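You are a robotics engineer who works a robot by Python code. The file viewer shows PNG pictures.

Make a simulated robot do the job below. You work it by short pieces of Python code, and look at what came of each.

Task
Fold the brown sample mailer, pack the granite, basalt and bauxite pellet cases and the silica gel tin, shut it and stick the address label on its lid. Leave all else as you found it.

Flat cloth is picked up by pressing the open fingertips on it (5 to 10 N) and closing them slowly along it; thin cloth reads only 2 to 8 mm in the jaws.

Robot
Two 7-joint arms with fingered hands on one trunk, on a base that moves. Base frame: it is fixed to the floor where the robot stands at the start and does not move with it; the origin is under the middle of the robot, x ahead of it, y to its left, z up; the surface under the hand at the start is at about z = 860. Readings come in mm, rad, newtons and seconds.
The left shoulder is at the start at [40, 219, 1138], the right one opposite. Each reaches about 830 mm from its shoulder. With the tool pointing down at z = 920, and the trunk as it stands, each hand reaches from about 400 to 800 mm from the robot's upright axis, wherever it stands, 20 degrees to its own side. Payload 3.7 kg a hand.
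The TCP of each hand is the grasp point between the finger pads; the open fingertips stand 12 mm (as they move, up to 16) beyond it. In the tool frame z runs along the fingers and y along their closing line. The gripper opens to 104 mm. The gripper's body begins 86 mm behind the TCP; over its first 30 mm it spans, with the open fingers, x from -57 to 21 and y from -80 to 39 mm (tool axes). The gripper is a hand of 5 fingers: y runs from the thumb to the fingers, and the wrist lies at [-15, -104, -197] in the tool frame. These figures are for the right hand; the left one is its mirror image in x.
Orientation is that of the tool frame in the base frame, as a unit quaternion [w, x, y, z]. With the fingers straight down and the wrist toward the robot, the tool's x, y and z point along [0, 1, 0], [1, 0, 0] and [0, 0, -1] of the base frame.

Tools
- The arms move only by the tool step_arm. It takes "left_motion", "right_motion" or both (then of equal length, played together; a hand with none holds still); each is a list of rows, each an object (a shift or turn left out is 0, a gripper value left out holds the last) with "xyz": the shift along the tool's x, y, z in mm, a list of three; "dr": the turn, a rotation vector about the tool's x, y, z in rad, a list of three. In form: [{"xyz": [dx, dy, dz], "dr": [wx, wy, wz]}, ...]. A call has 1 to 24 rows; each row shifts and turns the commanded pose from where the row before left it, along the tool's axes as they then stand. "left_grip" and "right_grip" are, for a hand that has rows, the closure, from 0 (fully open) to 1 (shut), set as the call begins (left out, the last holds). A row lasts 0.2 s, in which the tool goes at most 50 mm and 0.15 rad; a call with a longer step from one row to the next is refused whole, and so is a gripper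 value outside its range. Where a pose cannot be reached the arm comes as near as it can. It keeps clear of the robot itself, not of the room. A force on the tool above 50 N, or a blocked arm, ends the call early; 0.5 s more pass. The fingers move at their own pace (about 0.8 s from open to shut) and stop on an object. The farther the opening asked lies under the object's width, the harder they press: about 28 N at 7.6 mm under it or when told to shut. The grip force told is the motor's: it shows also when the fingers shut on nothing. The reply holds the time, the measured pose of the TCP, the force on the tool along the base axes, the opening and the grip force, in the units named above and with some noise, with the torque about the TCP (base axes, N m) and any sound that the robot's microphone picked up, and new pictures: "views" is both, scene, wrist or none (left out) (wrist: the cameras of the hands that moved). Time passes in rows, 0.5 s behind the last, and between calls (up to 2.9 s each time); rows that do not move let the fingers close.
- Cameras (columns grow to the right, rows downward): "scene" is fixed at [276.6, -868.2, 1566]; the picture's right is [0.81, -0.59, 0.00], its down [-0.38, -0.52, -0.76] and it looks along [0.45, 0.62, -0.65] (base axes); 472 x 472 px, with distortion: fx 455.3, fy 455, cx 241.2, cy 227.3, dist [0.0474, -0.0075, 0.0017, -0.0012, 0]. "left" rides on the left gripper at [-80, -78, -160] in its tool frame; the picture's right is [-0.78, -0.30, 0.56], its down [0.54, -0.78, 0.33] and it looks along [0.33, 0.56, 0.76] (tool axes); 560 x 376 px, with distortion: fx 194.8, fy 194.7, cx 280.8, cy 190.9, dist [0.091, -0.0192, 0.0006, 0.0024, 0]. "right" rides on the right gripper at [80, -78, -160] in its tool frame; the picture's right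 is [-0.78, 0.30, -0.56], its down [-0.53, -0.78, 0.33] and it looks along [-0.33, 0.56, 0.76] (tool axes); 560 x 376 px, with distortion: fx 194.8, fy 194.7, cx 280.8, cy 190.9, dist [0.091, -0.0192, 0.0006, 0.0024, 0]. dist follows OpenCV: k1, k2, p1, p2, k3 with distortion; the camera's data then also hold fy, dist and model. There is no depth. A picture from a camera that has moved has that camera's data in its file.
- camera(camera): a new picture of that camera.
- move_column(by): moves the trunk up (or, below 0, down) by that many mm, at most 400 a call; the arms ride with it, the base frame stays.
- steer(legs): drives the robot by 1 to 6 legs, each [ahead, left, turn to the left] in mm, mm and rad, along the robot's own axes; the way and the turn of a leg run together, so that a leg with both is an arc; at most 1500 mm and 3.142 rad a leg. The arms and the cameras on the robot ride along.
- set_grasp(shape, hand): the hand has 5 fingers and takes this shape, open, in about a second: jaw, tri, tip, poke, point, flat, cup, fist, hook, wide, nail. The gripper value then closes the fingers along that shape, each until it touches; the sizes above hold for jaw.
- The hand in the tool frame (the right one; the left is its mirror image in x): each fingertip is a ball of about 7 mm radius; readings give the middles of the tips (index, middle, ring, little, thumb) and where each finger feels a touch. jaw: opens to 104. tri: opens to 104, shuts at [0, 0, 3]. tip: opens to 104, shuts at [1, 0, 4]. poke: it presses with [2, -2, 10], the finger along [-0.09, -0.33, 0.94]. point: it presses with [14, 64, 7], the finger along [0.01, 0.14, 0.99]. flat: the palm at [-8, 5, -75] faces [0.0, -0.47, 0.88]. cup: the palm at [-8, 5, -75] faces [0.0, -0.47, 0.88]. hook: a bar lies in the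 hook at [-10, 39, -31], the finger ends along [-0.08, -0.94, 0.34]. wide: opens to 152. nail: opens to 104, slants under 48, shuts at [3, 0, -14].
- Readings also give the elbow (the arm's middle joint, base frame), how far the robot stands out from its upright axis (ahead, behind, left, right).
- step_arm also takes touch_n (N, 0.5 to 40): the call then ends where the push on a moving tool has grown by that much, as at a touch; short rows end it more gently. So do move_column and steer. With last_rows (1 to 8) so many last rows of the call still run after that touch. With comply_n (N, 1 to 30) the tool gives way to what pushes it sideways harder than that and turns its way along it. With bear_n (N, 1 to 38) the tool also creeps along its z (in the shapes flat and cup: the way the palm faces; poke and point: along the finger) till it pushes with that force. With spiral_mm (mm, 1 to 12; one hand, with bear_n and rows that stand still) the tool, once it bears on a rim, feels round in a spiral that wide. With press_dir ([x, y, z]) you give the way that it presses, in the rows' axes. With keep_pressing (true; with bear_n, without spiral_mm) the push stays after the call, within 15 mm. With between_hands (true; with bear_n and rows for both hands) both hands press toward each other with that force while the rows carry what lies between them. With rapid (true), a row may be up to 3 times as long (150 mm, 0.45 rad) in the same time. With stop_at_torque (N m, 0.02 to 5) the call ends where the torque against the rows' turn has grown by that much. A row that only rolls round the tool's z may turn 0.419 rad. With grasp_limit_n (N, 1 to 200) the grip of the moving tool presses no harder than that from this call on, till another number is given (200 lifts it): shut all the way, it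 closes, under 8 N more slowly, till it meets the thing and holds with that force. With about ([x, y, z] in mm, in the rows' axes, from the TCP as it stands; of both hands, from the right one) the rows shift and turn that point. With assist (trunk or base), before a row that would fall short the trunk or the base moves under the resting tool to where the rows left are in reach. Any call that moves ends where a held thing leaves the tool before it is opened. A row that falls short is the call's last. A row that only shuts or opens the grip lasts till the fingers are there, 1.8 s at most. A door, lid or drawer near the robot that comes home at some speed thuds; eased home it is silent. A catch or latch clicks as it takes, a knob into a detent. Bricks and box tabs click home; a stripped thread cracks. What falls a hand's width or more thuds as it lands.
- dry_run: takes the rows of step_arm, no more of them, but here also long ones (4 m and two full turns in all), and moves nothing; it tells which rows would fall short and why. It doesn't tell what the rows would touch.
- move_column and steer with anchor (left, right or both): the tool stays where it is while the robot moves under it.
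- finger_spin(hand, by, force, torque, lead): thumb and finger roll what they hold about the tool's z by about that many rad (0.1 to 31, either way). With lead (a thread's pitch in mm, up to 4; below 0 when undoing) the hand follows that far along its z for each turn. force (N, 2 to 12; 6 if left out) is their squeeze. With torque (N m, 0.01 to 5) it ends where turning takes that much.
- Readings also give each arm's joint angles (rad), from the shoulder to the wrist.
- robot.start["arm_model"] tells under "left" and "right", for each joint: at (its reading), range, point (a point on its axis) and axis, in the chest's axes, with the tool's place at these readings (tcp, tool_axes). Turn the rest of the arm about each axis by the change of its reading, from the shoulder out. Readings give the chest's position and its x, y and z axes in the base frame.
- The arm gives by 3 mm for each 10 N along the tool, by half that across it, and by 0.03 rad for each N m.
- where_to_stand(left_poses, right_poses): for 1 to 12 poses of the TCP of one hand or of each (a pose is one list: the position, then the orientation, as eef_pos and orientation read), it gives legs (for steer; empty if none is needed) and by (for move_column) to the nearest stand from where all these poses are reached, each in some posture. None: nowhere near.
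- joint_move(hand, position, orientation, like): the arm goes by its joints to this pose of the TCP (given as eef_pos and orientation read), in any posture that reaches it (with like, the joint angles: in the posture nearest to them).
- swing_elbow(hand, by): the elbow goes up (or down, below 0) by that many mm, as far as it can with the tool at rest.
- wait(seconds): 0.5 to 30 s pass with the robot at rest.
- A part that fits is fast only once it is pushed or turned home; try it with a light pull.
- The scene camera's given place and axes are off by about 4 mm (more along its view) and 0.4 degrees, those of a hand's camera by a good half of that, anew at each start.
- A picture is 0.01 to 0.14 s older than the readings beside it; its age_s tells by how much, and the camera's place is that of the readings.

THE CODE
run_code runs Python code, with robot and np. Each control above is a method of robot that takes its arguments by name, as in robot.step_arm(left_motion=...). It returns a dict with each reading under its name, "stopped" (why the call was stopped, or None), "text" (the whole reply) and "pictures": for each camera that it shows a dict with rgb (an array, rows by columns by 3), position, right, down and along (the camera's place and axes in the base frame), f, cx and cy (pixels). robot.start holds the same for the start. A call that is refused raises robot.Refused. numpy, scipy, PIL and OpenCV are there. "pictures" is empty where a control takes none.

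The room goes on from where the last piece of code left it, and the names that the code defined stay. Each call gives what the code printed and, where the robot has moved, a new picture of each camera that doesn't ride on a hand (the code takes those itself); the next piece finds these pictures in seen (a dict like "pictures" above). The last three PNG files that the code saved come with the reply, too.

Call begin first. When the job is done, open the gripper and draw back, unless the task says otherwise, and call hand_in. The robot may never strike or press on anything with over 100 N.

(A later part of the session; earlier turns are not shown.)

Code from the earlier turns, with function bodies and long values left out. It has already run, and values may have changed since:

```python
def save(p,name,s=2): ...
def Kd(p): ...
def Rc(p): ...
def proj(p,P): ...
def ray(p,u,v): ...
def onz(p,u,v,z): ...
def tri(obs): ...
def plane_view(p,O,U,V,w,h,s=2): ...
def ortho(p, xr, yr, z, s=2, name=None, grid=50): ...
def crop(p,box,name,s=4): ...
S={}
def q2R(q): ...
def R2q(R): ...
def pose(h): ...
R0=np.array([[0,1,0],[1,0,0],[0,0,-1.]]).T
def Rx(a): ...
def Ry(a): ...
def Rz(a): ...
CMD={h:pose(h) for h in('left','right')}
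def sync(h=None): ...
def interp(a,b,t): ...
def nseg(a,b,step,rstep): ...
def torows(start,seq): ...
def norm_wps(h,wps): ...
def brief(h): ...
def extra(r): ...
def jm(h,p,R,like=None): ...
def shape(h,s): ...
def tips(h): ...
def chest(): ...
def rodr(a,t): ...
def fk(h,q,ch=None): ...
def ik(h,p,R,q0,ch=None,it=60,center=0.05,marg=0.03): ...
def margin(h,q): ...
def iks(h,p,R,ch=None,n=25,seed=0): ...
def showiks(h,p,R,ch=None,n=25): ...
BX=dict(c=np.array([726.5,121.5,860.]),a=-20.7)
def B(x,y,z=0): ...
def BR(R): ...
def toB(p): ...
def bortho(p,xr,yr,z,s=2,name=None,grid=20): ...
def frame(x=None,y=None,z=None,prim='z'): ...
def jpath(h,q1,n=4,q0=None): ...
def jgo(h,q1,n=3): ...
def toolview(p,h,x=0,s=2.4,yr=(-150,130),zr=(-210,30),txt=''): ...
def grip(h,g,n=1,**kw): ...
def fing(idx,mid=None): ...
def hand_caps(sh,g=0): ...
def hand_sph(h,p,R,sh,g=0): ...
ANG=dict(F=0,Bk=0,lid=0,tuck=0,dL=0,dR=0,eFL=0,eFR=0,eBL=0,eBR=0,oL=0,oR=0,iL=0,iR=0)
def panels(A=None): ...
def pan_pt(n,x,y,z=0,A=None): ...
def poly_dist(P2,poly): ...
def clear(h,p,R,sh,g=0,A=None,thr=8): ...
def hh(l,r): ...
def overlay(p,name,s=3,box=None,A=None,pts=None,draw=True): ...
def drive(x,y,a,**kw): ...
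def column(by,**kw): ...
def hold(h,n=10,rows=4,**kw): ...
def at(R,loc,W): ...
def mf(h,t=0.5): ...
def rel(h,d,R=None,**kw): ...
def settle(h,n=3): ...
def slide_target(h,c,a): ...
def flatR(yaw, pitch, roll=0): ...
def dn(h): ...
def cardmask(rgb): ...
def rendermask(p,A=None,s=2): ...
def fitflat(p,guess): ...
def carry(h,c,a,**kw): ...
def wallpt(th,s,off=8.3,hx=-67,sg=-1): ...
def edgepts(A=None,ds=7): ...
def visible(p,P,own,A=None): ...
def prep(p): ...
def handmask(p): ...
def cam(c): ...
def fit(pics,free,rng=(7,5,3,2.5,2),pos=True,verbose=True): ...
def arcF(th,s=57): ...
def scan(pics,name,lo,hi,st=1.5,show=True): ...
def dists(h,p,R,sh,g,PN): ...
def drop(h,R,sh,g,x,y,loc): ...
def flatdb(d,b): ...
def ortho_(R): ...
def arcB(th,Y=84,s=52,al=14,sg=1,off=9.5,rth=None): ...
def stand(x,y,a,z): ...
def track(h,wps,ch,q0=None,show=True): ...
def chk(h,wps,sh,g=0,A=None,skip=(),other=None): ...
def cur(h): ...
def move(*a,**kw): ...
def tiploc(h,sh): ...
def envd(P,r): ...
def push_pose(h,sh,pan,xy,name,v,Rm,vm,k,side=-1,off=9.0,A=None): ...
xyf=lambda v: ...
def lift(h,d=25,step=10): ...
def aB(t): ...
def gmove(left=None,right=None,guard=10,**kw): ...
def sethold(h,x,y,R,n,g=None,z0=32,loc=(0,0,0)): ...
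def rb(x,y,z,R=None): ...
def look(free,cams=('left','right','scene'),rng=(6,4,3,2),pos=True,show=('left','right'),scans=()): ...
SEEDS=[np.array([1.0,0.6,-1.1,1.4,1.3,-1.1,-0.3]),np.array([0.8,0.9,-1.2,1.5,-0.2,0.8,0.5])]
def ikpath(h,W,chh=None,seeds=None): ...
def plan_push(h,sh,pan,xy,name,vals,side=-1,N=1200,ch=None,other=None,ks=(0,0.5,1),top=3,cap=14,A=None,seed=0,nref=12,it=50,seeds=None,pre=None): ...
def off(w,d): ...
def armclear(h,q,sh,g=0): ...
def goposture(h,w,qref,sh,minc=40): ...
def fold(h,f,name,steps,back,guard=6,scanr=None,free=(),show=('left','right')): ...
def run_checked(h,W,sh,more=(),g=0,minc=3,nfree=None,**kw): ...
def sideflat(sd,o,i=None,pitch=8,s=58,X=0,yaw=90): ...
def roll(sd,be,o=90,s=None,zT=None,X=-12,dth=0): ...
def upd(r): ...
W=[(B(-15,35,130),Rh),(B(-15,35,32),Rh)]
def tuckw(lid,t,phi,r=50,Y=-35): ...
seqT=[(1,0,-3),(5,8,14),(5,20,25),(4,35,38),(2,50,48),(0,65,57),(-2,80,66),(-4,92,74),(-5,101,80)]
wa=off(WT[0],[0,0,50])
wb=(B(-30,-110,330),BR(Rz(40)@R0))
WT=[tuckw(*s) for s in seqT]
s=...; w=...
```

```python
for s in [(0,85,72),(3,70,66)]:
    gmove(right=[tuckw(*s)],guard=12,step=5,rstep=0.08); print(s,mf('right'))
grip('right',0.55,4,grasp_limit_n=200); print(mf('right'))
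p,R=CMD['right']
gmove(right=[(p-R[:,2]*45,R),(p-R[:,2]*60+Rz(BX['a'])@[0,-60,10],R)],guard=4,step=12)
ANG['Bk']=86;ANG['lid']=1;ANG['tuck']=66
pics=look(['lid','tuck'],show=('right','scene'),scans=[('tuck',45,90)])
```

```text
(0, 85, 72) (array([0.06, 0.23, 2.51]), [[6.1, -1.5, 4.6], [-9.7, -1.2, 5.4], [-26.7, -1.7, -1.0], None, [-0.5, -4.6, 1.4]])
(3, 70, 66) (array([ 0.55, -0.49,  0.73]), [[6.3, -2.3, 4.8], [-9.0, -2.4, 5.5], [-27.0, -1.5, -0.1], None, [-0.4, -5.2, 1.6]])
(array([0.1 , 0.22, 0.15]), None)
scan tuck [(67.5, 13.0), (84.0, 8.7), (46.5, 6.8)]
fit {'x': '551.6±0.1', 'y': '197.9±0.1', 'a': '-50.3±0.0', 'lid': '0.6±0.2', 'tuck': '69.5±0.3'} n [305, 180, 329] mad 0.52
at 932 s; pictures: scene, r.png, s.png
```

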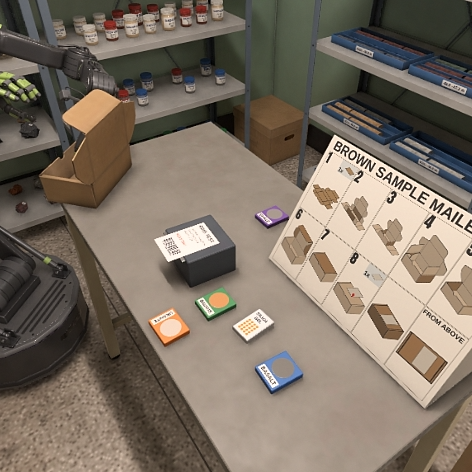

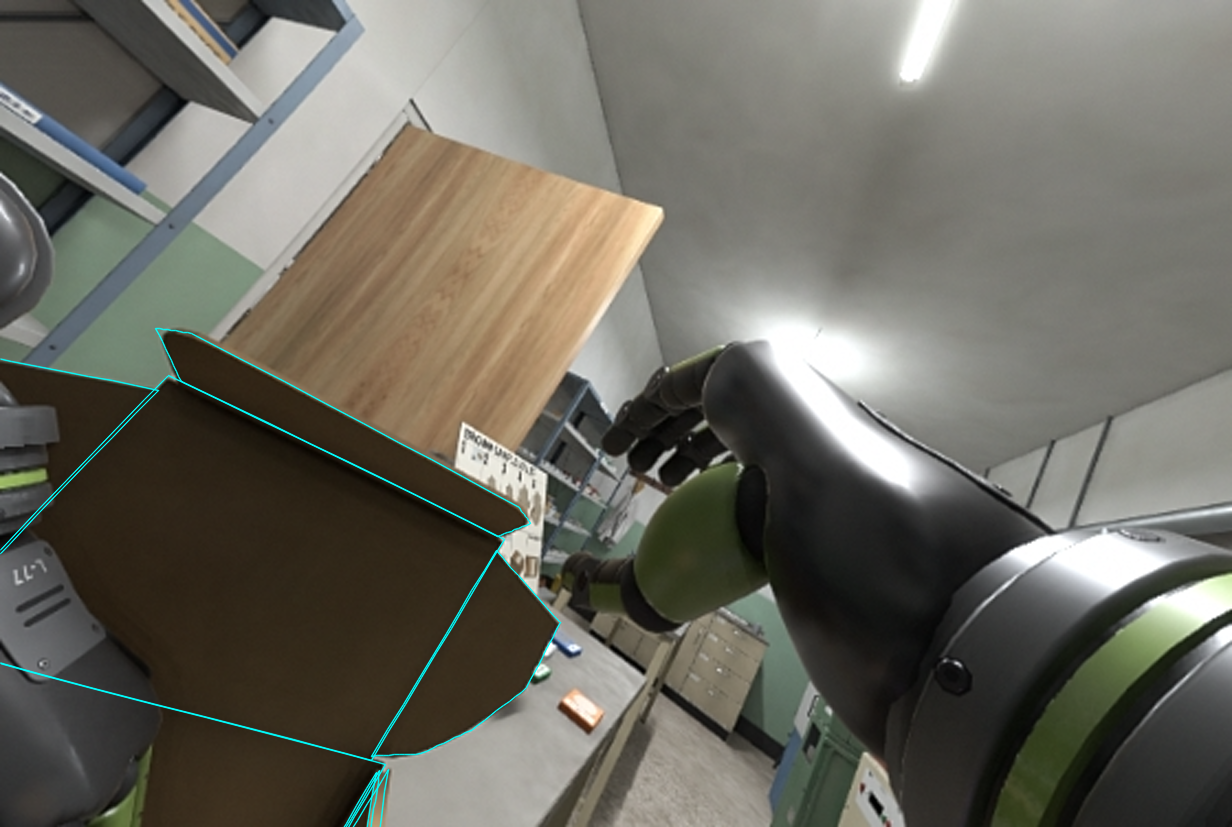

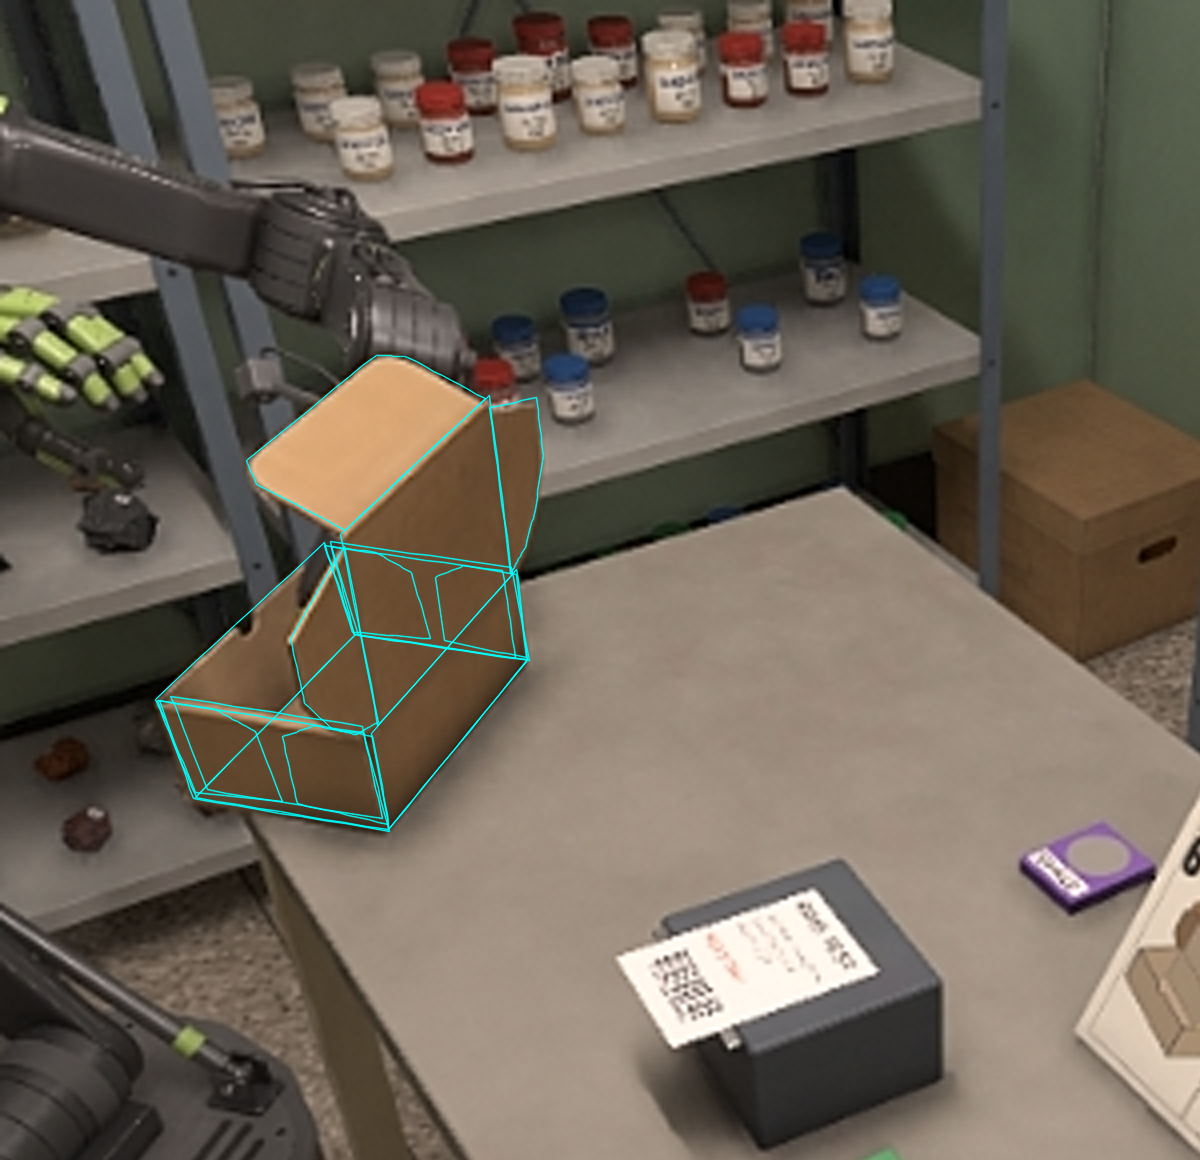

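```python
lift('left',18)
Rh=BR(Rz(-88)@R0)@Rx(-0.3)
print(clear('left',B(-15,26,12),Rh,'jaw',0.3,thr=15))
sethold('left',-15,26,Rh,30,g=0.3)
pics=look(['lid','tuck'],show=())
import time;t=time.time()
vals=[-8,15,40,65,90,110,132]
PR=plan_push('right','point','dR',(198,-134),'dR',vals,side=-1,N=1500,other=cur('left'),ks=(0,0.3,0.6),seeds=[np.array(S['right_joint angles'])]+SEEDS)
print(time.time()-t,S['right_joint angles'])
```

```text
!! off left [  1.1   0.8 -12.9]
{'base': ('mid2', -0.8), 'tuck': ('wj', 9.3), 'table': ('mid2', 1.2)}
  STOP: stopped in row 9 (left hand): the force on the tool changed by as much as was asked; the commanded pose now lies on the row's line, as far along as the tool got
['left_touch: [[-10.1, 45.8, 11.0], [8.1, 42.1, 11.9], -, -, [-4.6, -52.2, 8.8]]', "left joints allow a turn about the tool's z of: [2.443, -2.618]", 'stops so far: 1, the hardest at 52 N'] L p=[561.3 225.2 873.7] err=[0. 0. 0.] rerr=0.0 F=[0.9, 3.9, 29.8] gap=72.2 gf=0.1 [0.02, 2.07, 21.49]
[[-19.0, -18.0, 8.0], [-3.0, -17.0, 8.0], [13.0, -18.0, 13.0], [28.0, -16.0, 25.0], [-16.0, 71.0, 8.0]]
fit {'x': '551.3±0.1', 'y': '196.6±0.1', 'a': '-50.5±0.1', 'lid': '1.4±0.2', 'tuck': '69.7±0.3'} n [297, 183, 317] mad 0.52
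cands 203 12
s12.8 m0.52 k0.2 axis [ 0.24  0.93 -0.29] back [ 0.87 -0.37  0.33] [ 0.95  0.61 -0.62  0.95  2.12 -1.49 -0.15] [ 0.43  0.68 -0.34  1.85  1.6  -0.94  0.55]
s12.6 m0.52 k0.0 axis [ 0.08  0.96 -0.27] back [ 0.92 -0.22  0.33] [ 0.94  0.61 -0.61  0.95  2.12 -1.48 -0.15] [ 0.65  0.57 -0.37  1.44  1.89 -1.34  0.14]
s12.8 m0.48 k0.0 axis [ 0.03  0.99 -0.1 ] back [ 0.84 -0.3  -0.44] [ 0.86  0.6  -0.55  0.96  2.26 -1.51  0.57] [ 0.56  0.49 -0.26  1.43  1.99 -1.39  0.84]
22.805896282196045 [1.145, 0.632, -1.424, 2.51, -0.578, -1.772, 1.3]
at 939 s; pictures: scene
```

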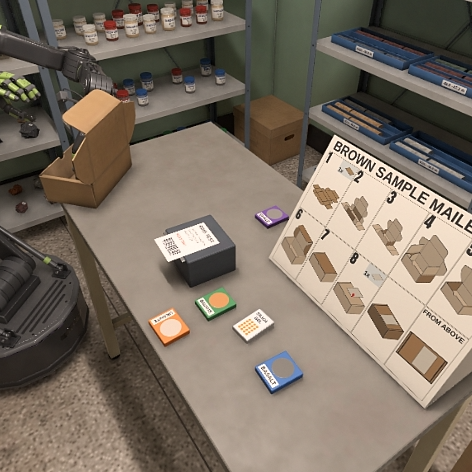

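```python
fR,qs=PR[0]
w0=fR(-8,off=12)
gmove(right=[off(CMD['right'],[0,-100,0])],guard=5,step=25)
shape('right','point')
W=[off(w0,[-60,-90,20]),off(w0,[15,-50,0]),off(w0,[10,0,0]),w0]
run_checked('right',W,'point',more=[fR(v) for v in vals[1:]],nfree=2)
print(brief('right'),toB(tips('right')[0]).round(1))
```

```text
!! off right [79.  60.3 -1.7]
Traceback (most recent call last):
  File "code121", line 3, in <module>
    gmove(right=[off(CMD['right'],[0,-100,0])],guard=5,step=25)
    ~~~~~^^^^^^^^^^^^^^^^^^^^^^^^^^^^^^^^^^^^^^^^^^^^^^^^^^^^^^
  File "code55", line 7, in gmove
    if r['stopped'] or 'out of reach' in r['text']: raise RuntimeError('guard: '+' | '.join(extra(r))+str([brief(h) for h,w in(('left',left),('right',right)) if w]))
                                                    ^^^^^^^^^^^^^^^^^^^^^^^^^^^^^^^^^^^^^^^^^^^^^^^^^^^^^^^^^^^^^^^^^^^^^^^^^^^^^^^^^^^^^^^^^^^^^^^^^^^^^^^^^^^^^^^^^
RuntimeError: guard: left_touch: [-, [8.3, 43.5, 12.0], -, -, [-4.6, -50.8, 11.2]] | right hand out of reach, approached as far as the arm can: row 1 (row 1: joint 4 at its end (1 is at the shoulder); short by 24.0 mm and 0.0 rad) | right joints allow a turn about the tool's z of: [1.396, 0.0] | stops so far: 1, the hardest at 52 N['R p=[ 456.9  160.7 1117.2] err=[0. 0. 0.] rerr=0.0 F=[-0.3, -0.3, 0.9] gap=44.3 gf=0.0']
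at 940 s; pictures: scene
```

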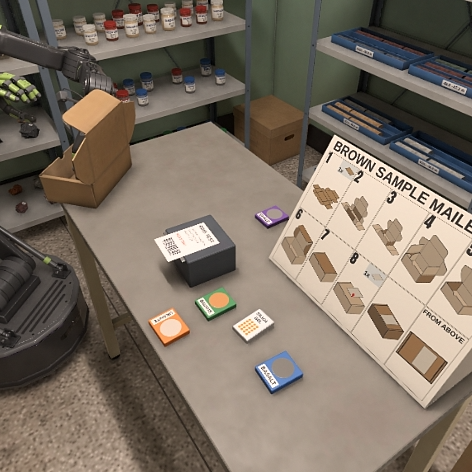

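```python
print(toB(CMD['right'][0]).round())
W=[(B(-25,-130,265),BR(Rz(25)@Ry(-40)@R0)),(B(0,-230,230),BR(Rz(60)@Ry(-30)@R0))]
c=chk('right',W,'jaw',0.55,other=cur('left')); r=move(right=W,dry=True)
assert c>10 and 'every row' in r['text']
move(right=W,step=25,quiet=True); settle('right',2)
shape('right','point')
W=[off(w0,[-20,-90,20]),off(w0,[15,-50,0]),off(w0,[10,0,0]),w0]
run_checked('right',W,'point',more=[fR(v) for v in vals[1:]],nfree=2)
print(brief('right'),toB(tips('right')[0]).round(1))
```

```text
[-32. -96. 255.]
right [(54.4, 'tuck', 'idx2'), (61.5, 'tuck', 'idx2')]
right hand would fall short: row 1, 2 (row 1: joint 4 at its end (1 is at the shoulder); short by 36.0 mm and 0.611 rad; another posture of the arm reaches the last pose; with assist the robot looks for a place from which the rows are in reach)
right fingertips at the last pose, as now bent (base frame): [[400.0, 63.0, 1103.0], [403.0, 46.0, 1103.0], [403.0, 29.0, 1106.0], [402.0, 15.0, 1118.0], [348.0, 48.0, 1073.0]]
Traceback (most recent call last):
  File "code122", line 4, in <module>
    assert c>10 and 'every row' in r['text']
           ^^^^^^^^^^^^^^^^^^^^^^^^^^^^^^^^^
AssertionError
at 940 s; pictures: scene
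```

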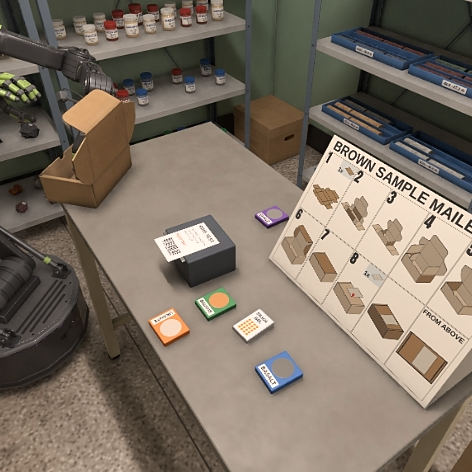

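```python
W=[(B(15,-125,305),BR(Ry(-45)@R0)),(B(70,-230,270),BR(Rz(35)@Ry(-35)@R0))]
c=chk('right',W,'jaw',0.55,other=cur('left')); r=move(right=W,dry=True)
assert c>10 and 'every row' in r['text']
move(right=W,step=25,quiet=True); settle('right',2)
shape('right','point')
W=[off(w0,[10,-90,20]),off(w0,[15,-50,0]),off(w0,[10,0,0]),w0]
run_checked('right',W,'point',more=[fR(v) for v in vals[1:]],nfree=2)
print(brief('right'),toB(tips('right')[0]).round(1))
```

```text
right [(49.1, 'tuck', 'th2'), (68.4, 'tuck', 'th2')]
every row is in reach
right fingertips at the last pose, as now bent (base frame): [[445.0, -3.0, 1145.0], [441.0, -20.0, 1146.0], [434.0, -35.0, 1148.0], [425.0, -48.0, 1160.0], [395.0, 5.0, 1111.0]]
['left_touch: [-, [8.6, 43.9, 12.5], -, -, [-3.5, -49.7, 10.5]]', 'stops so far: 1, the hardest at 52 N'] [[12.6, 60.4, 1.8], [-8.4, -7.7, -53.7], [-24.8, -9.1, -57.1], [-35.8, -9.7, -63.3], [18.6, 32.5, -27.3]]
right [(57.7, 'dR', 'idx2'), (32.6, 'dR', 'idx2'), (11.3, 'dR', 'th2'), (5.2, 'dR', 'th2')]
every row is in reach
right fingertips at the last pose, as now bent (base frame): [[519.0, 126.0, 994.0], [429.0, 119.0, 995.0], [422.0, 112.0, 980.0], [417.0, 104.0, 972.0], [482.0, 123.0, 1009.0]]
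R p=[445.6  51.5 976.8] err=[-1.4  0.8  0.3] rerr=0.2 F=[-0.3, 0.5, -0.3] gap=0.2 gf=0.0 [  87.2 -132.9  128.6]
at 954 s; pictures: scene
```

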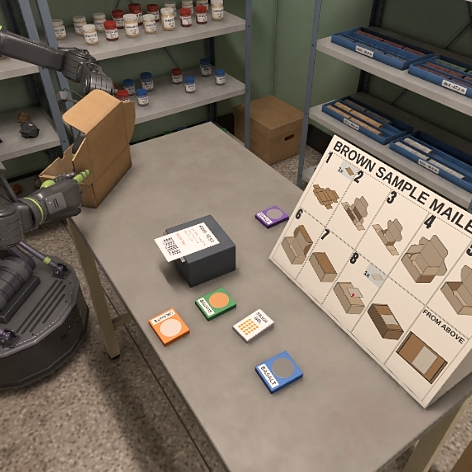

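```python
for a,b in ((-8,20),(20,40),(40,60)):
    gmove(right=[fR(t) for t in np.linspace(a,b,4)],guard=7); print(b,mf('right'))
ANG['dR']=48;ANG['lid']=10
pics=[cam(c) for c in('left','right','scene')]
scan(pics,'lid',-2,25);scan(pics,'dR',20,70)
pics=look(['lid','dR','tuck'],show=('left','right','scene'))
```

```text
20 (array([ 1.01, -0.7 ,  0.38]), [[15.9, 59.2, 1.7], None, None, None, None])
40 (array([ 2.04, -1.  , -0.71]), [[15.4, 57.9, 3.8], None, None, None, None])
60 (array([ 2.03, -3.11, -0.46]), [[14.9, 59.8, 4.4], None, None, None, None])
scan lid [(19.0, 30.1), (-2.0, 10.6)]
scan dR [(29.0, 9.0)]
fit {'x': '550.0±0.1', 'y': '197.6±0.1', 'a': '-50.9±0.1', 'lid': '16.8±0.1', 'dR': '34.3±0.5', 'tuck': '63.5±0.7'} n [298, 230, 261] mad 0.68
at 960 s; pictures: scene, l.png, r.png, s.png
```

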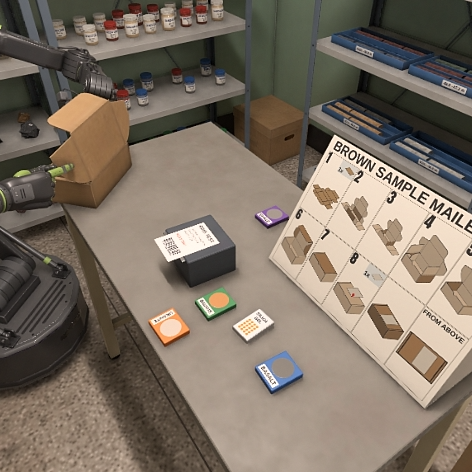

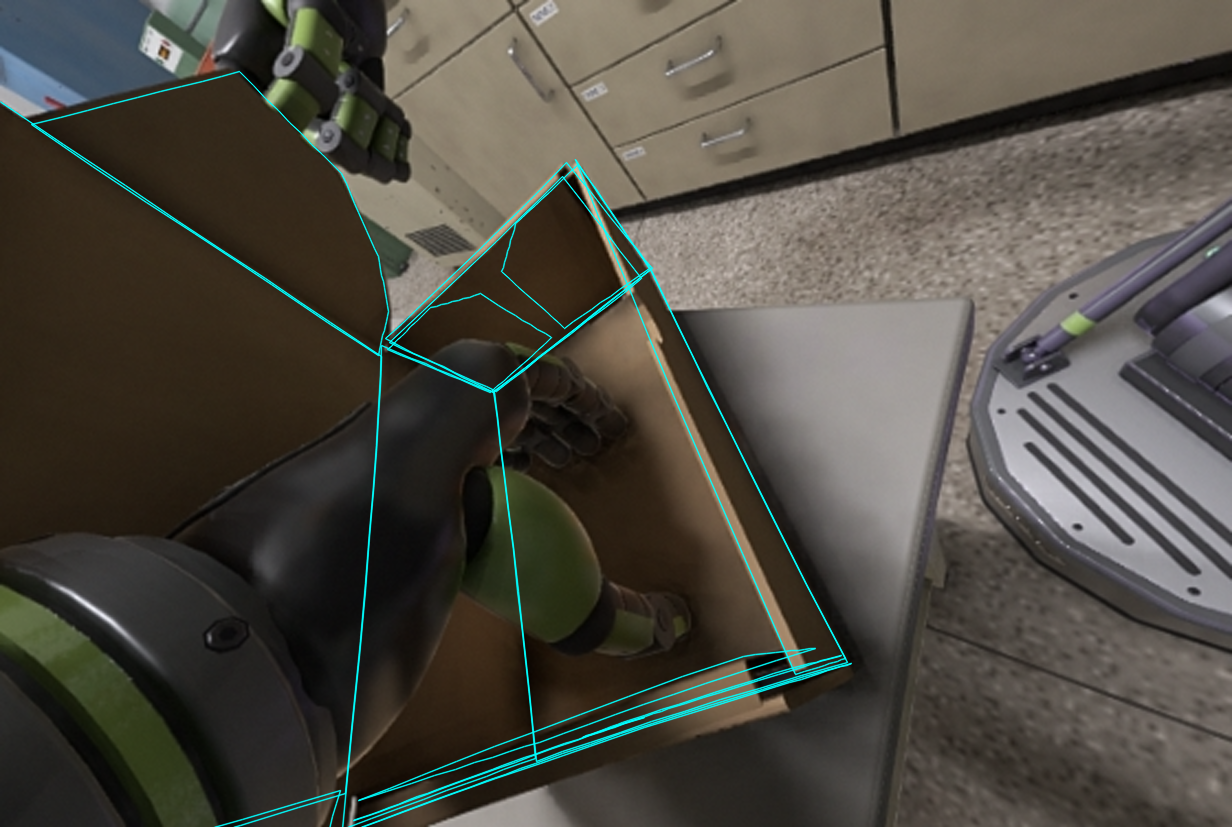

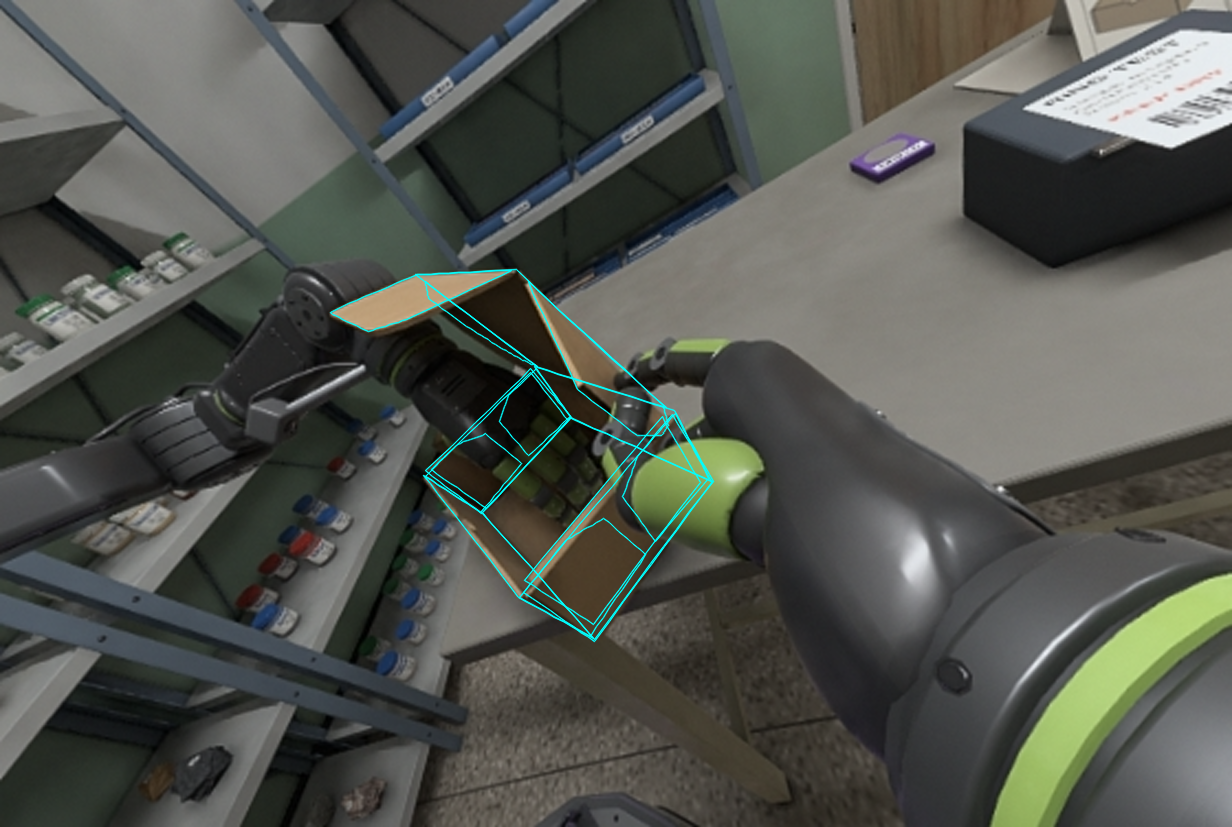

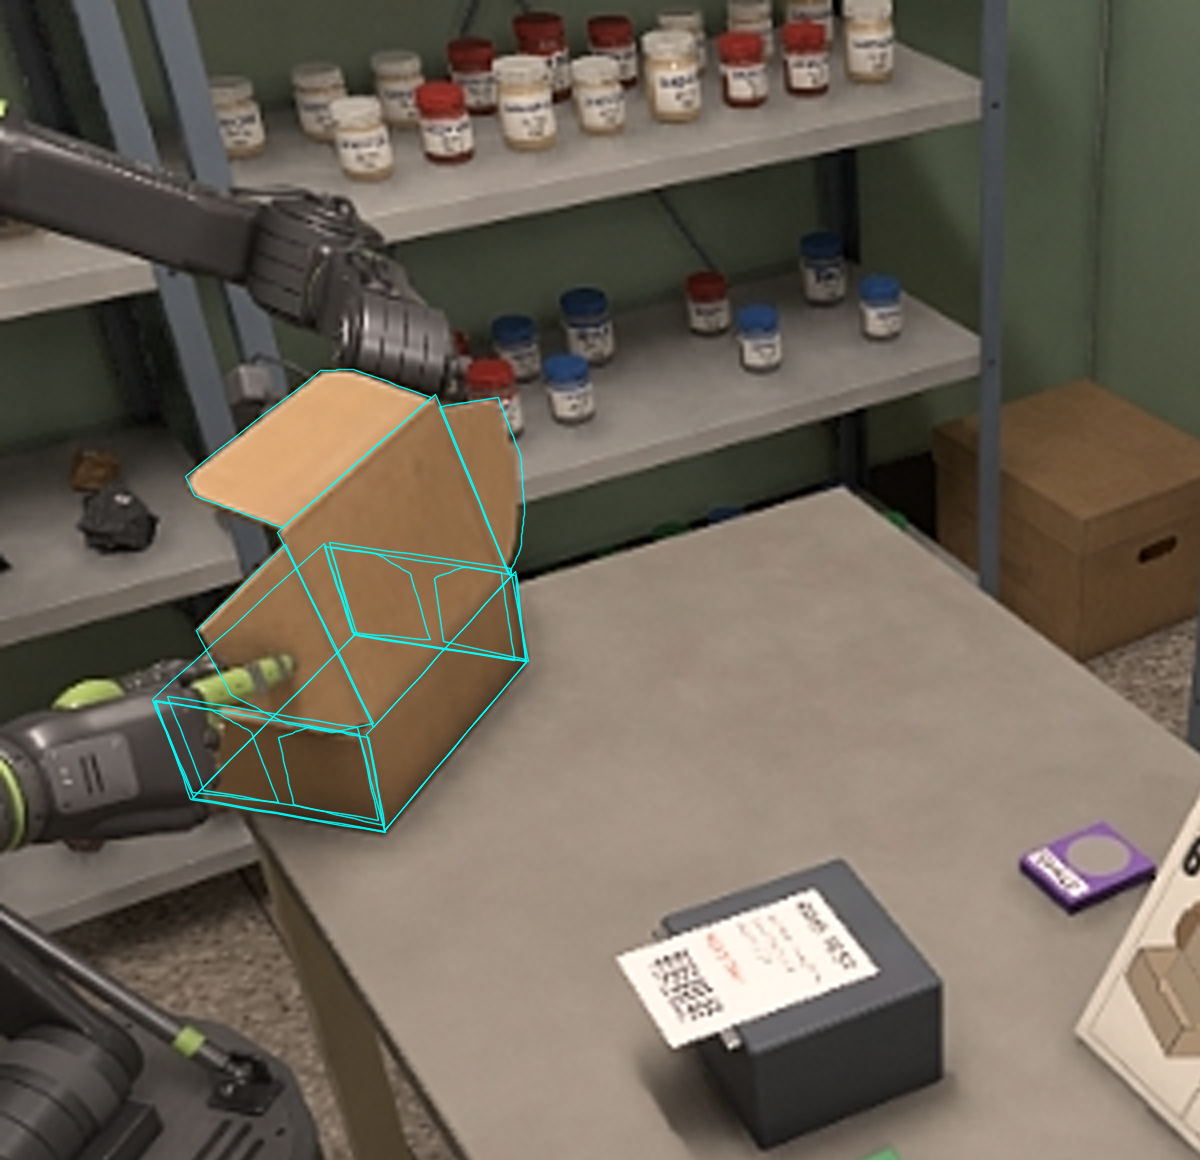

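```python
def dw(f,lid,d,**kw):
    l0=ANG['lid'];ANG['lid']=lid;w=f(d,**kw);ANG['lid']=l0;return w
for lid,d in [(17,38),(16,52),(14,66),(10,80),(6,95)]:
    gmove(right=[dw(fR,lid,d)],guard=7,step=5); print(lid,d,mf('right'))
ANG['dR']=92;ANG['lid']=6
pics=[cam(c) for c in('left','right','scene')]
scan(pics,'lid',-8,25);scan(pics,'dR',60,110)
pics=look(['lid','dR','tuck'],show=('left','right'))
```

```text
17 38 (array([ 1.87, -0.24,  1.24]), [[15.0, 58.8, 4.4], None, None, None, None])
16 52 (array([ 2.02, -1.08,  1.47]), [[15.2, 61.0, 4.7], None, None, None, None])
14 66 (array([ 2.07, -1.34, -0.33]), [[16.5, 64.1, 5.9], None, None, None, None])
10 80 (array([ 1.83, -2.57, -0.6 ]), [[19.1, 66.7, 5.6], None, None, None, None])
6 95 (array([ 0.28, -1.68, -0.22]), [[18.6, 68.3, 4.8], None, None, None, None])
scan lid [(7.0, 35.0), (-8.0, 12.4)]
scan dR [(91.5, 10.6)]
fit {'x': '549.9±0.1', 'y': '197.7±0.1', 'a': '-50.7±0.1', 'lid': '7.7±0.2', 'dR': '89.4±0.9', 'tuck': '65.0±0.4'} n [305, 250, 252] mad 0.73
at 968 s; pictures: scene, l.png, r.png
```

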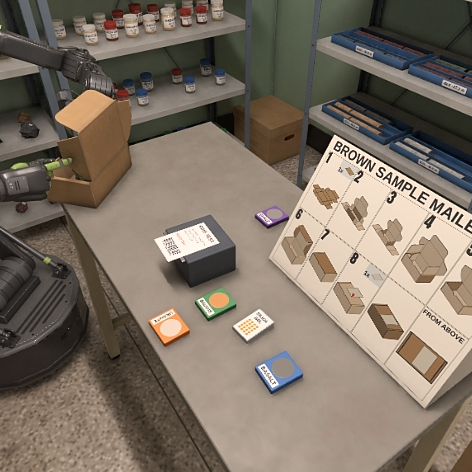

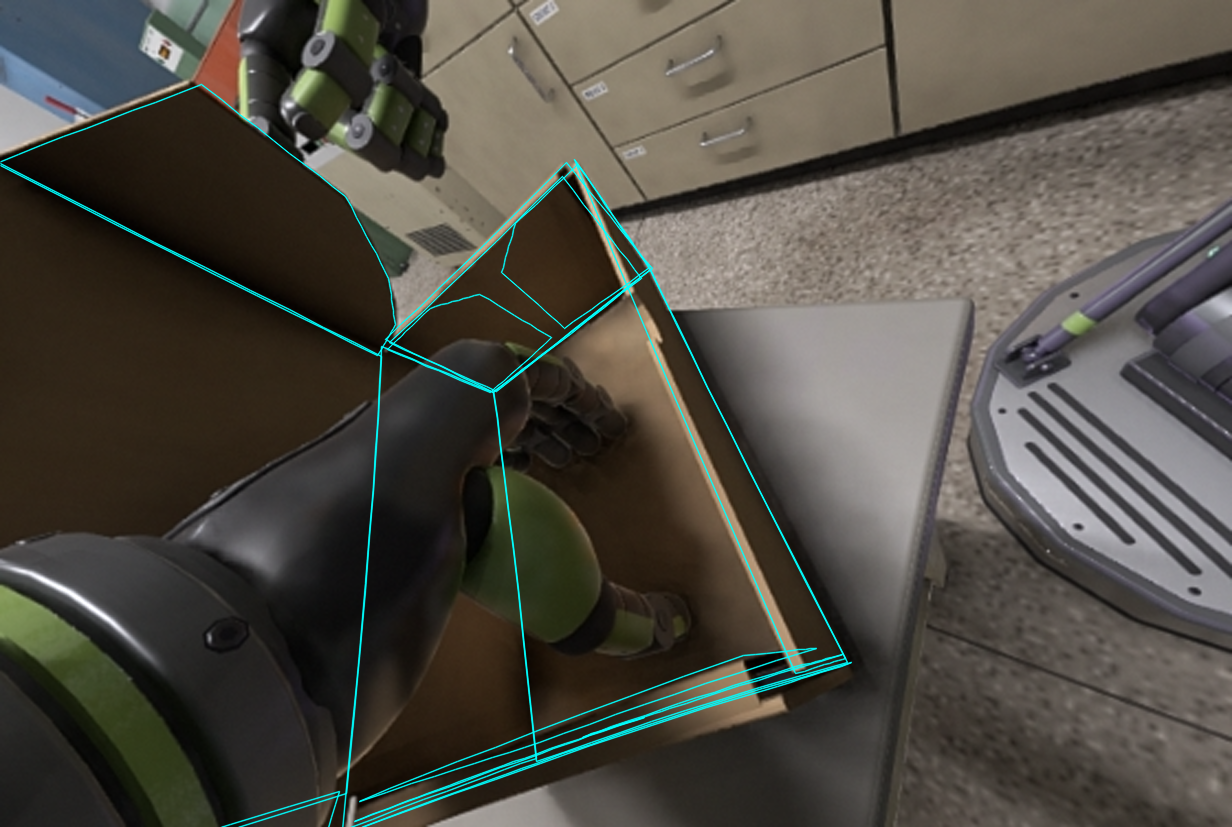

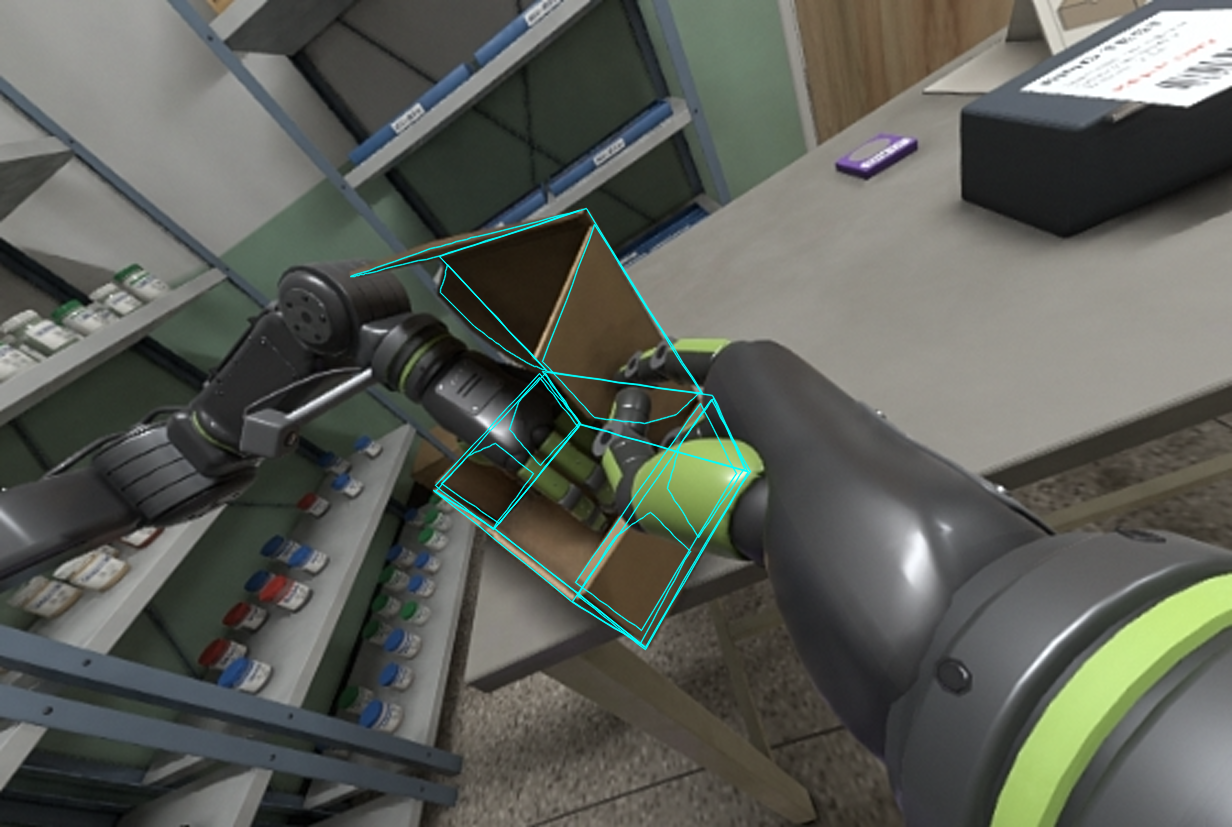

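```python
for lid,d in [(1,108),(-5,120),(-10,132)]:
    gmove(right=[dw(fR,lid,d)],guard=7,step=5); print(lid,d,mf('right'))
ANG['dR']=128;ANG['lid']=-10
pics=[cam(c) for c in('left','right','scene')]
scan(pics,'lid',-25,5);scan(pics,'dR',105,140)
fit(pics,['lid','dR','tuck'],rng=(4,3,2))
gmove(right=[dw(fR,-5,115),dw(fR,0,95),dw(fR,0,72)],guard=7,step=6); print(mf('right'))
ANG['dR']=95;ANG['lid']=0
pics=look(['lid','dR','tuck'],show=('left','right'),scans=[('dR',70,115)])
```

```text
1 108 (array([-0.09, -1.55, -0.48]), [[18.7, 68.4, 5.6], None, None, None, None])
-5 120 (array([-0.91, -2.  , -0.64]), [[18.6, 68.6, 5.2], None, None, None, None])
-10 132 (array([-0.83, -2.73,  0.01]), [[15.7, 68.4, 4.8], None, None, None, None])
scan lid [(-2.5, 33.4), (-20.5, 13.3)]
scan dR [(136.5, 10.6), (108.0, 5.7), (118.5, 5.4)]
fit {'x': '550.3±0.1', 'y': '196.9±0.1', 'a': '-50.7±0.1', 'lid': '-1.5±0.2', 'dR': '135.8±0.3', 'tuck': '64.6±0.3'} n [305, 316, 264] mad 0.65
(array([ 0.17,  0.17, -0.12]), None)
scan dR [(92.5, 9.9), (76.0, 7.3)]
fit {'x': '550.4±0.1', 'y': '197.0±0.1', 'a': '-50.7±0.1', 'lid': '2.4±0.2', 'dR': '93.6±0.7', 'tuck': '66.3±0.4'} n [316, 264, 260] mad 0.61
at 977 s; pictures: scene, l.png, r.png
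```

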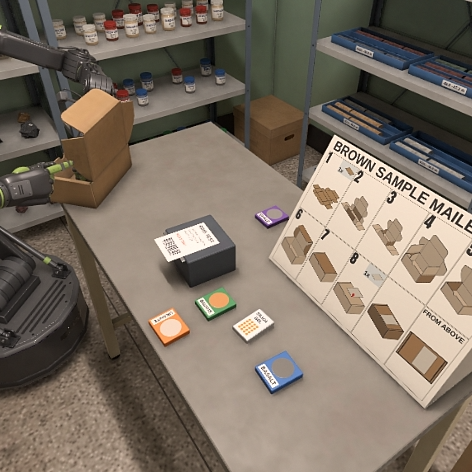

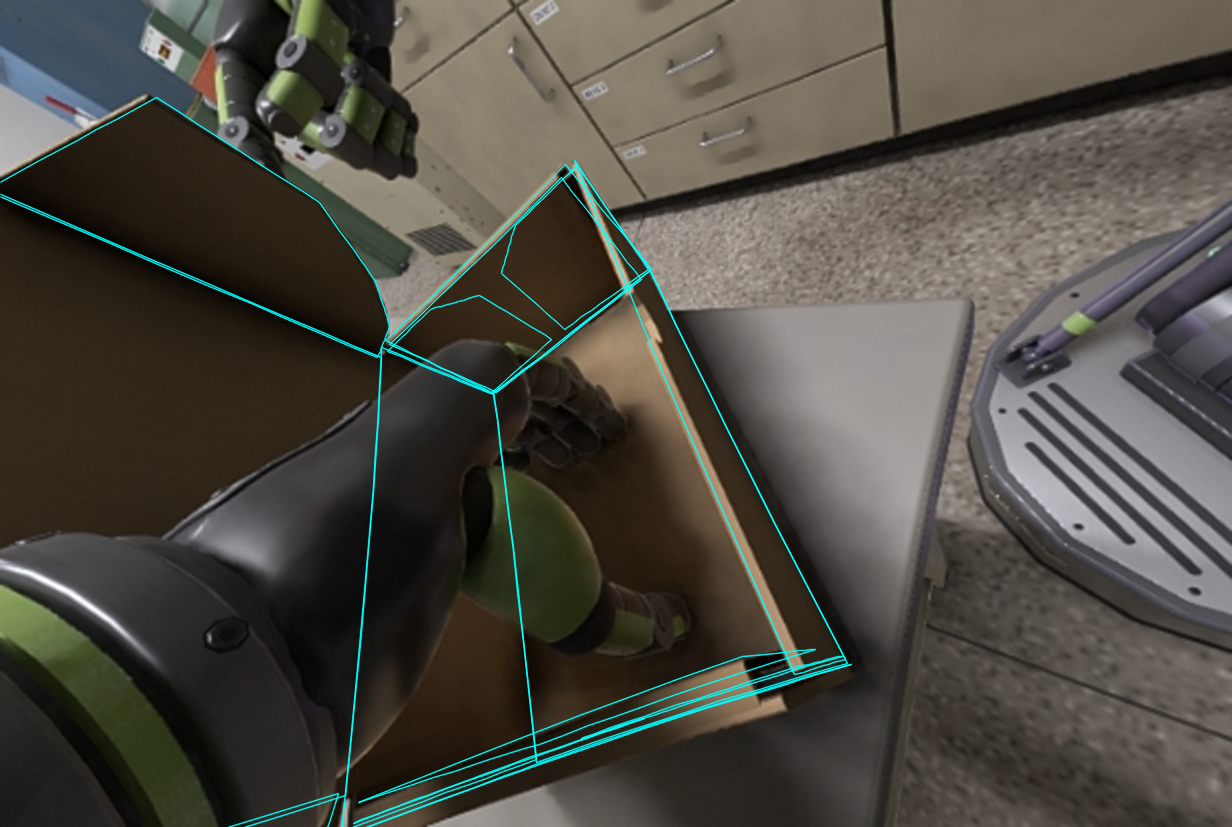

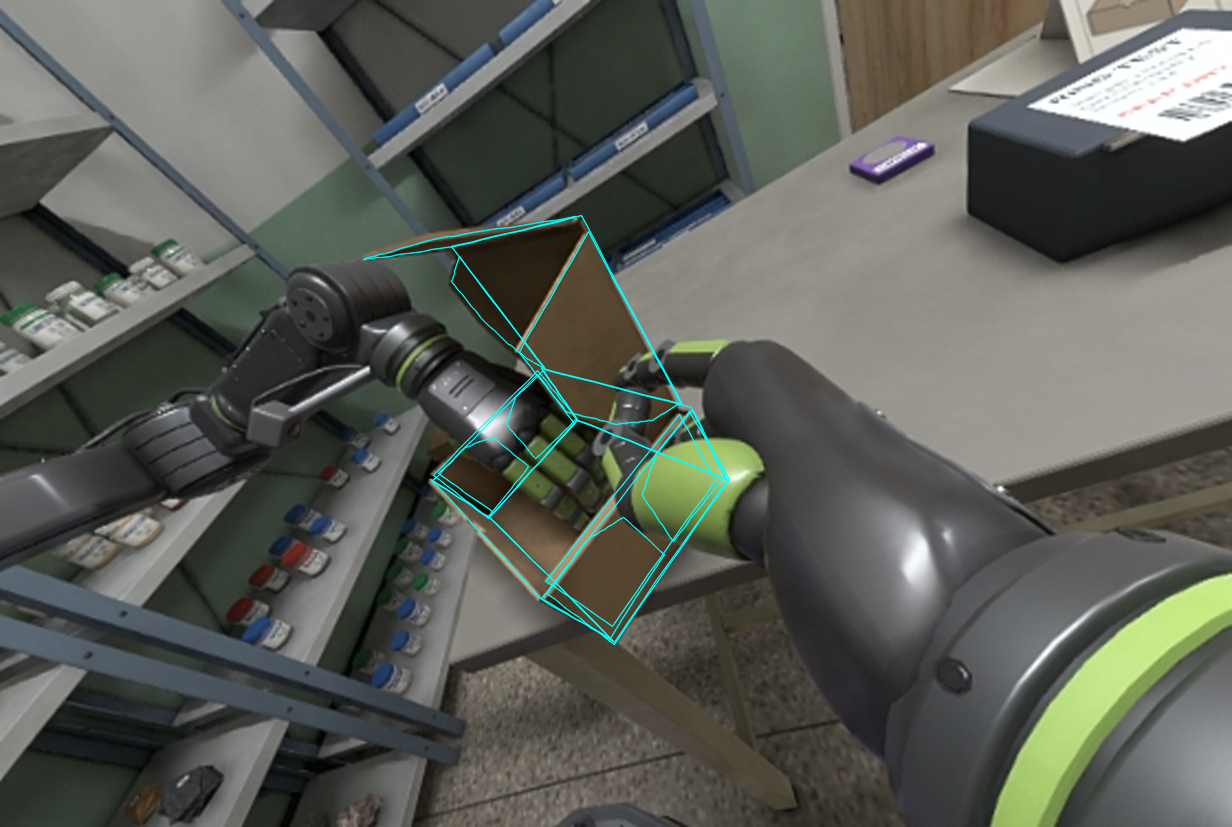

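```python
gmove(right=[dw(fR,0,95),dw(fR,-3,115),dw(fR,-8,130),dw(fR,-10,137)],guard=7,step=6); print(mf('right',1.0))
gmove(right=[dw(fR,-5,115),dw(fR,0,95),dw(fR,0,72)],guard=7,step=6); print(mf('right'))
gmove(right=[off(CMD['right'],[-20,-50,10])],guard=4,step=12)
pics=look(['lid','dR','tuck'],show=('left',),scans=[('dR',80,115)])
```

```text
(array([-1.4 , -2.94,  0.16]), [[10.9, 69.3, 4.6], None, None, None, None])
(array([-0.06, -0.2 ,  0.16]), None)
scan dR [(107.0, 9.8), (99.5, 7.9), (90.5, 6.6)]
fit {'x': '550.1±0.1', 'y': '196.7±0.1', 'a': '-50.7±0.1', 'lid': '-1.3±0.2', 'dR': '103.6±0.5', 'tuck': '68.1±0.3'} n [312, 279, 291] mad 0.62
at 987 s; pictures: scene, l.png
```

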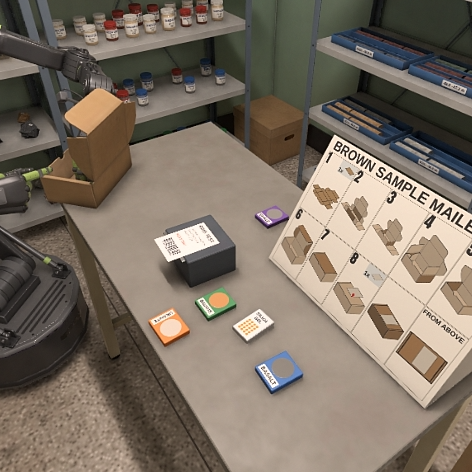

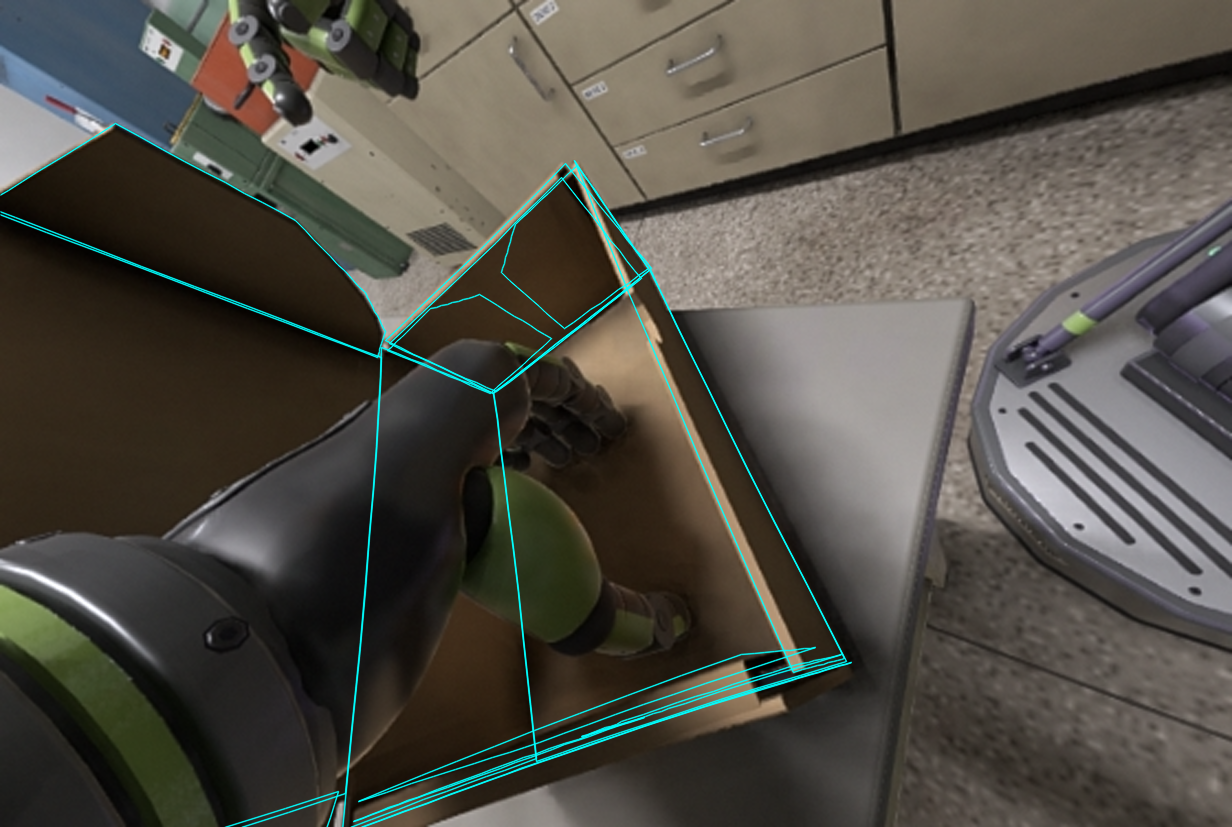

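```python
ANG['lid']=0;ANG['dR']=103
def mind(h,p,R,sh,g,A=None,skip=('base',)):
    d,Pb,r,nm=dists(h,p,R,sh,g,{k:v for k,v in panels(A).items() if k not in skip});k=min(d,key=lambda k:d[k].min());return round(float(d[k].min()),1),k,str(nm[d[k].argmin()])
res=[]
for yaw in (0,20,35,50,65,80):
  for g in (0.3,0.45):
    for X in (-20,-10,0):
      for Y in (-25,-10,5,20):
        R=BR(Rz(yaw)@R0);p=B(X,Y,12)
        a=mind('right',p,R,'jaw',g);b=mind('right',p,R,'jaw',g,{'lid':18,'dL':40});c=mind('right',p,R,'jaw',g,{'lid':0,'dL':140})
        res.append((min(a[0],b[0]+3,c[0]),yaw,g,X,Y,a,b,c))
res.sort(key=lambda r:-r[0])
for r in res[:8]:print(r)
print([r for r in res if r[2]==0.3][:3])
Wl=[(B(-22,26,35),Rh),(B(-32,30,60),BR(Rz(-75)@R0)),(B(-45,35,100),BR(Rz(-60)@Ry(-15)@R0)),(B(-70,120,150),BR(Rz(-60)@Ry(-25)@R0)),(B(-20,230,200),BR(Rz(-60)@Ry(-30)@R0))]
chk('left',Wl,'jaw',0.6,skip=('base','table'));r=move(left=Wl,dry=True)
```

```text
(13.0, 0, 0.45, 0, 5, (13.0, 'Bk', 'mid0'), (13.0, 'Bk', 'mid0'), (13.0, 'Bk', 'mid0'))
(13.0, 0, 0.45, 0, 20, (13.0, 'Bk', 'mid0'), (13.0, 'Bk', 'mid0'), (13.0, 'Bk', 'mid0'))
(12.4, 0, 0.45, 0, -10, (13.0, 'Bk', 'mid0'), (9.4, 'dR', 'palm'), (13.0, 'Bk', 'mid0'))
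(11.4, 35, 0.45, -10, 5, (11.4, 'Bk', 'lit0'), (11.4, 'Bk', 'lit0'), (11.4, 'Bk', 'lit0'))
(11.4, 35, 0.45, -10, 20, (11.4, 'Bk', 'lit0'), (11.4, 'Bk', 'lit0'), (11.4, 'Bk', 'lit0'))
(11.1, 20, 0.45, -10, -10, (11.1, 'F', 'th0'), (8.2, 'dR', 'palm'), (11.1, 'F', 'th0'))
(11.1, 20, 0.45, -10, 5, (11.1, 'F', 'th0'), (11.1, 'F', 'th0'), (11.1, 'F', 'th0'))
(11.1, 20, 0.45, -10, 20, (11.1, 'F', 'th0'), (11.1, 'F', 'th0'), (11.1, 'F', 'th0'))
[(8.7, 0, 0.3, 0, -10, (8.7, 'Bk', 'mid0'), (8.7, 'Bk', 'mid0'), (8.7, 'Bk', 'mid0')), (8.7, 0, 0.3, 0, 5, (8.7, 'Bk', 'mid0'), (8.7, 'Bk', 'mid0'), (8.7, 'Bk', 'mid0')), (8.7, 0, 0.3, 0, 20, (8.7, 'Bk', 'mid0'), (8.7, 'Bk', 'mid0'), (8.7, 'Bk', 'mid0'))]
left [(11.8, 'tuck', 'wj'), (20.8, 'F', 'th1'), (10.3, 'F', 'th2'), (14.0, 'F', 'th2'), (66.6, 'tuck', 'ring0')]
every row is in reach
left fingertips at the last pose, as now bent (base frame): [[696.0, 324.0, 1063.0], [713.0, 319.0, 1064.0], [727.0, 313.0, 1067.0], [744.0, 314.0, 1078.0], [729.0, 396.0, 1021.0]]
at 987 s; pictures: scene
```

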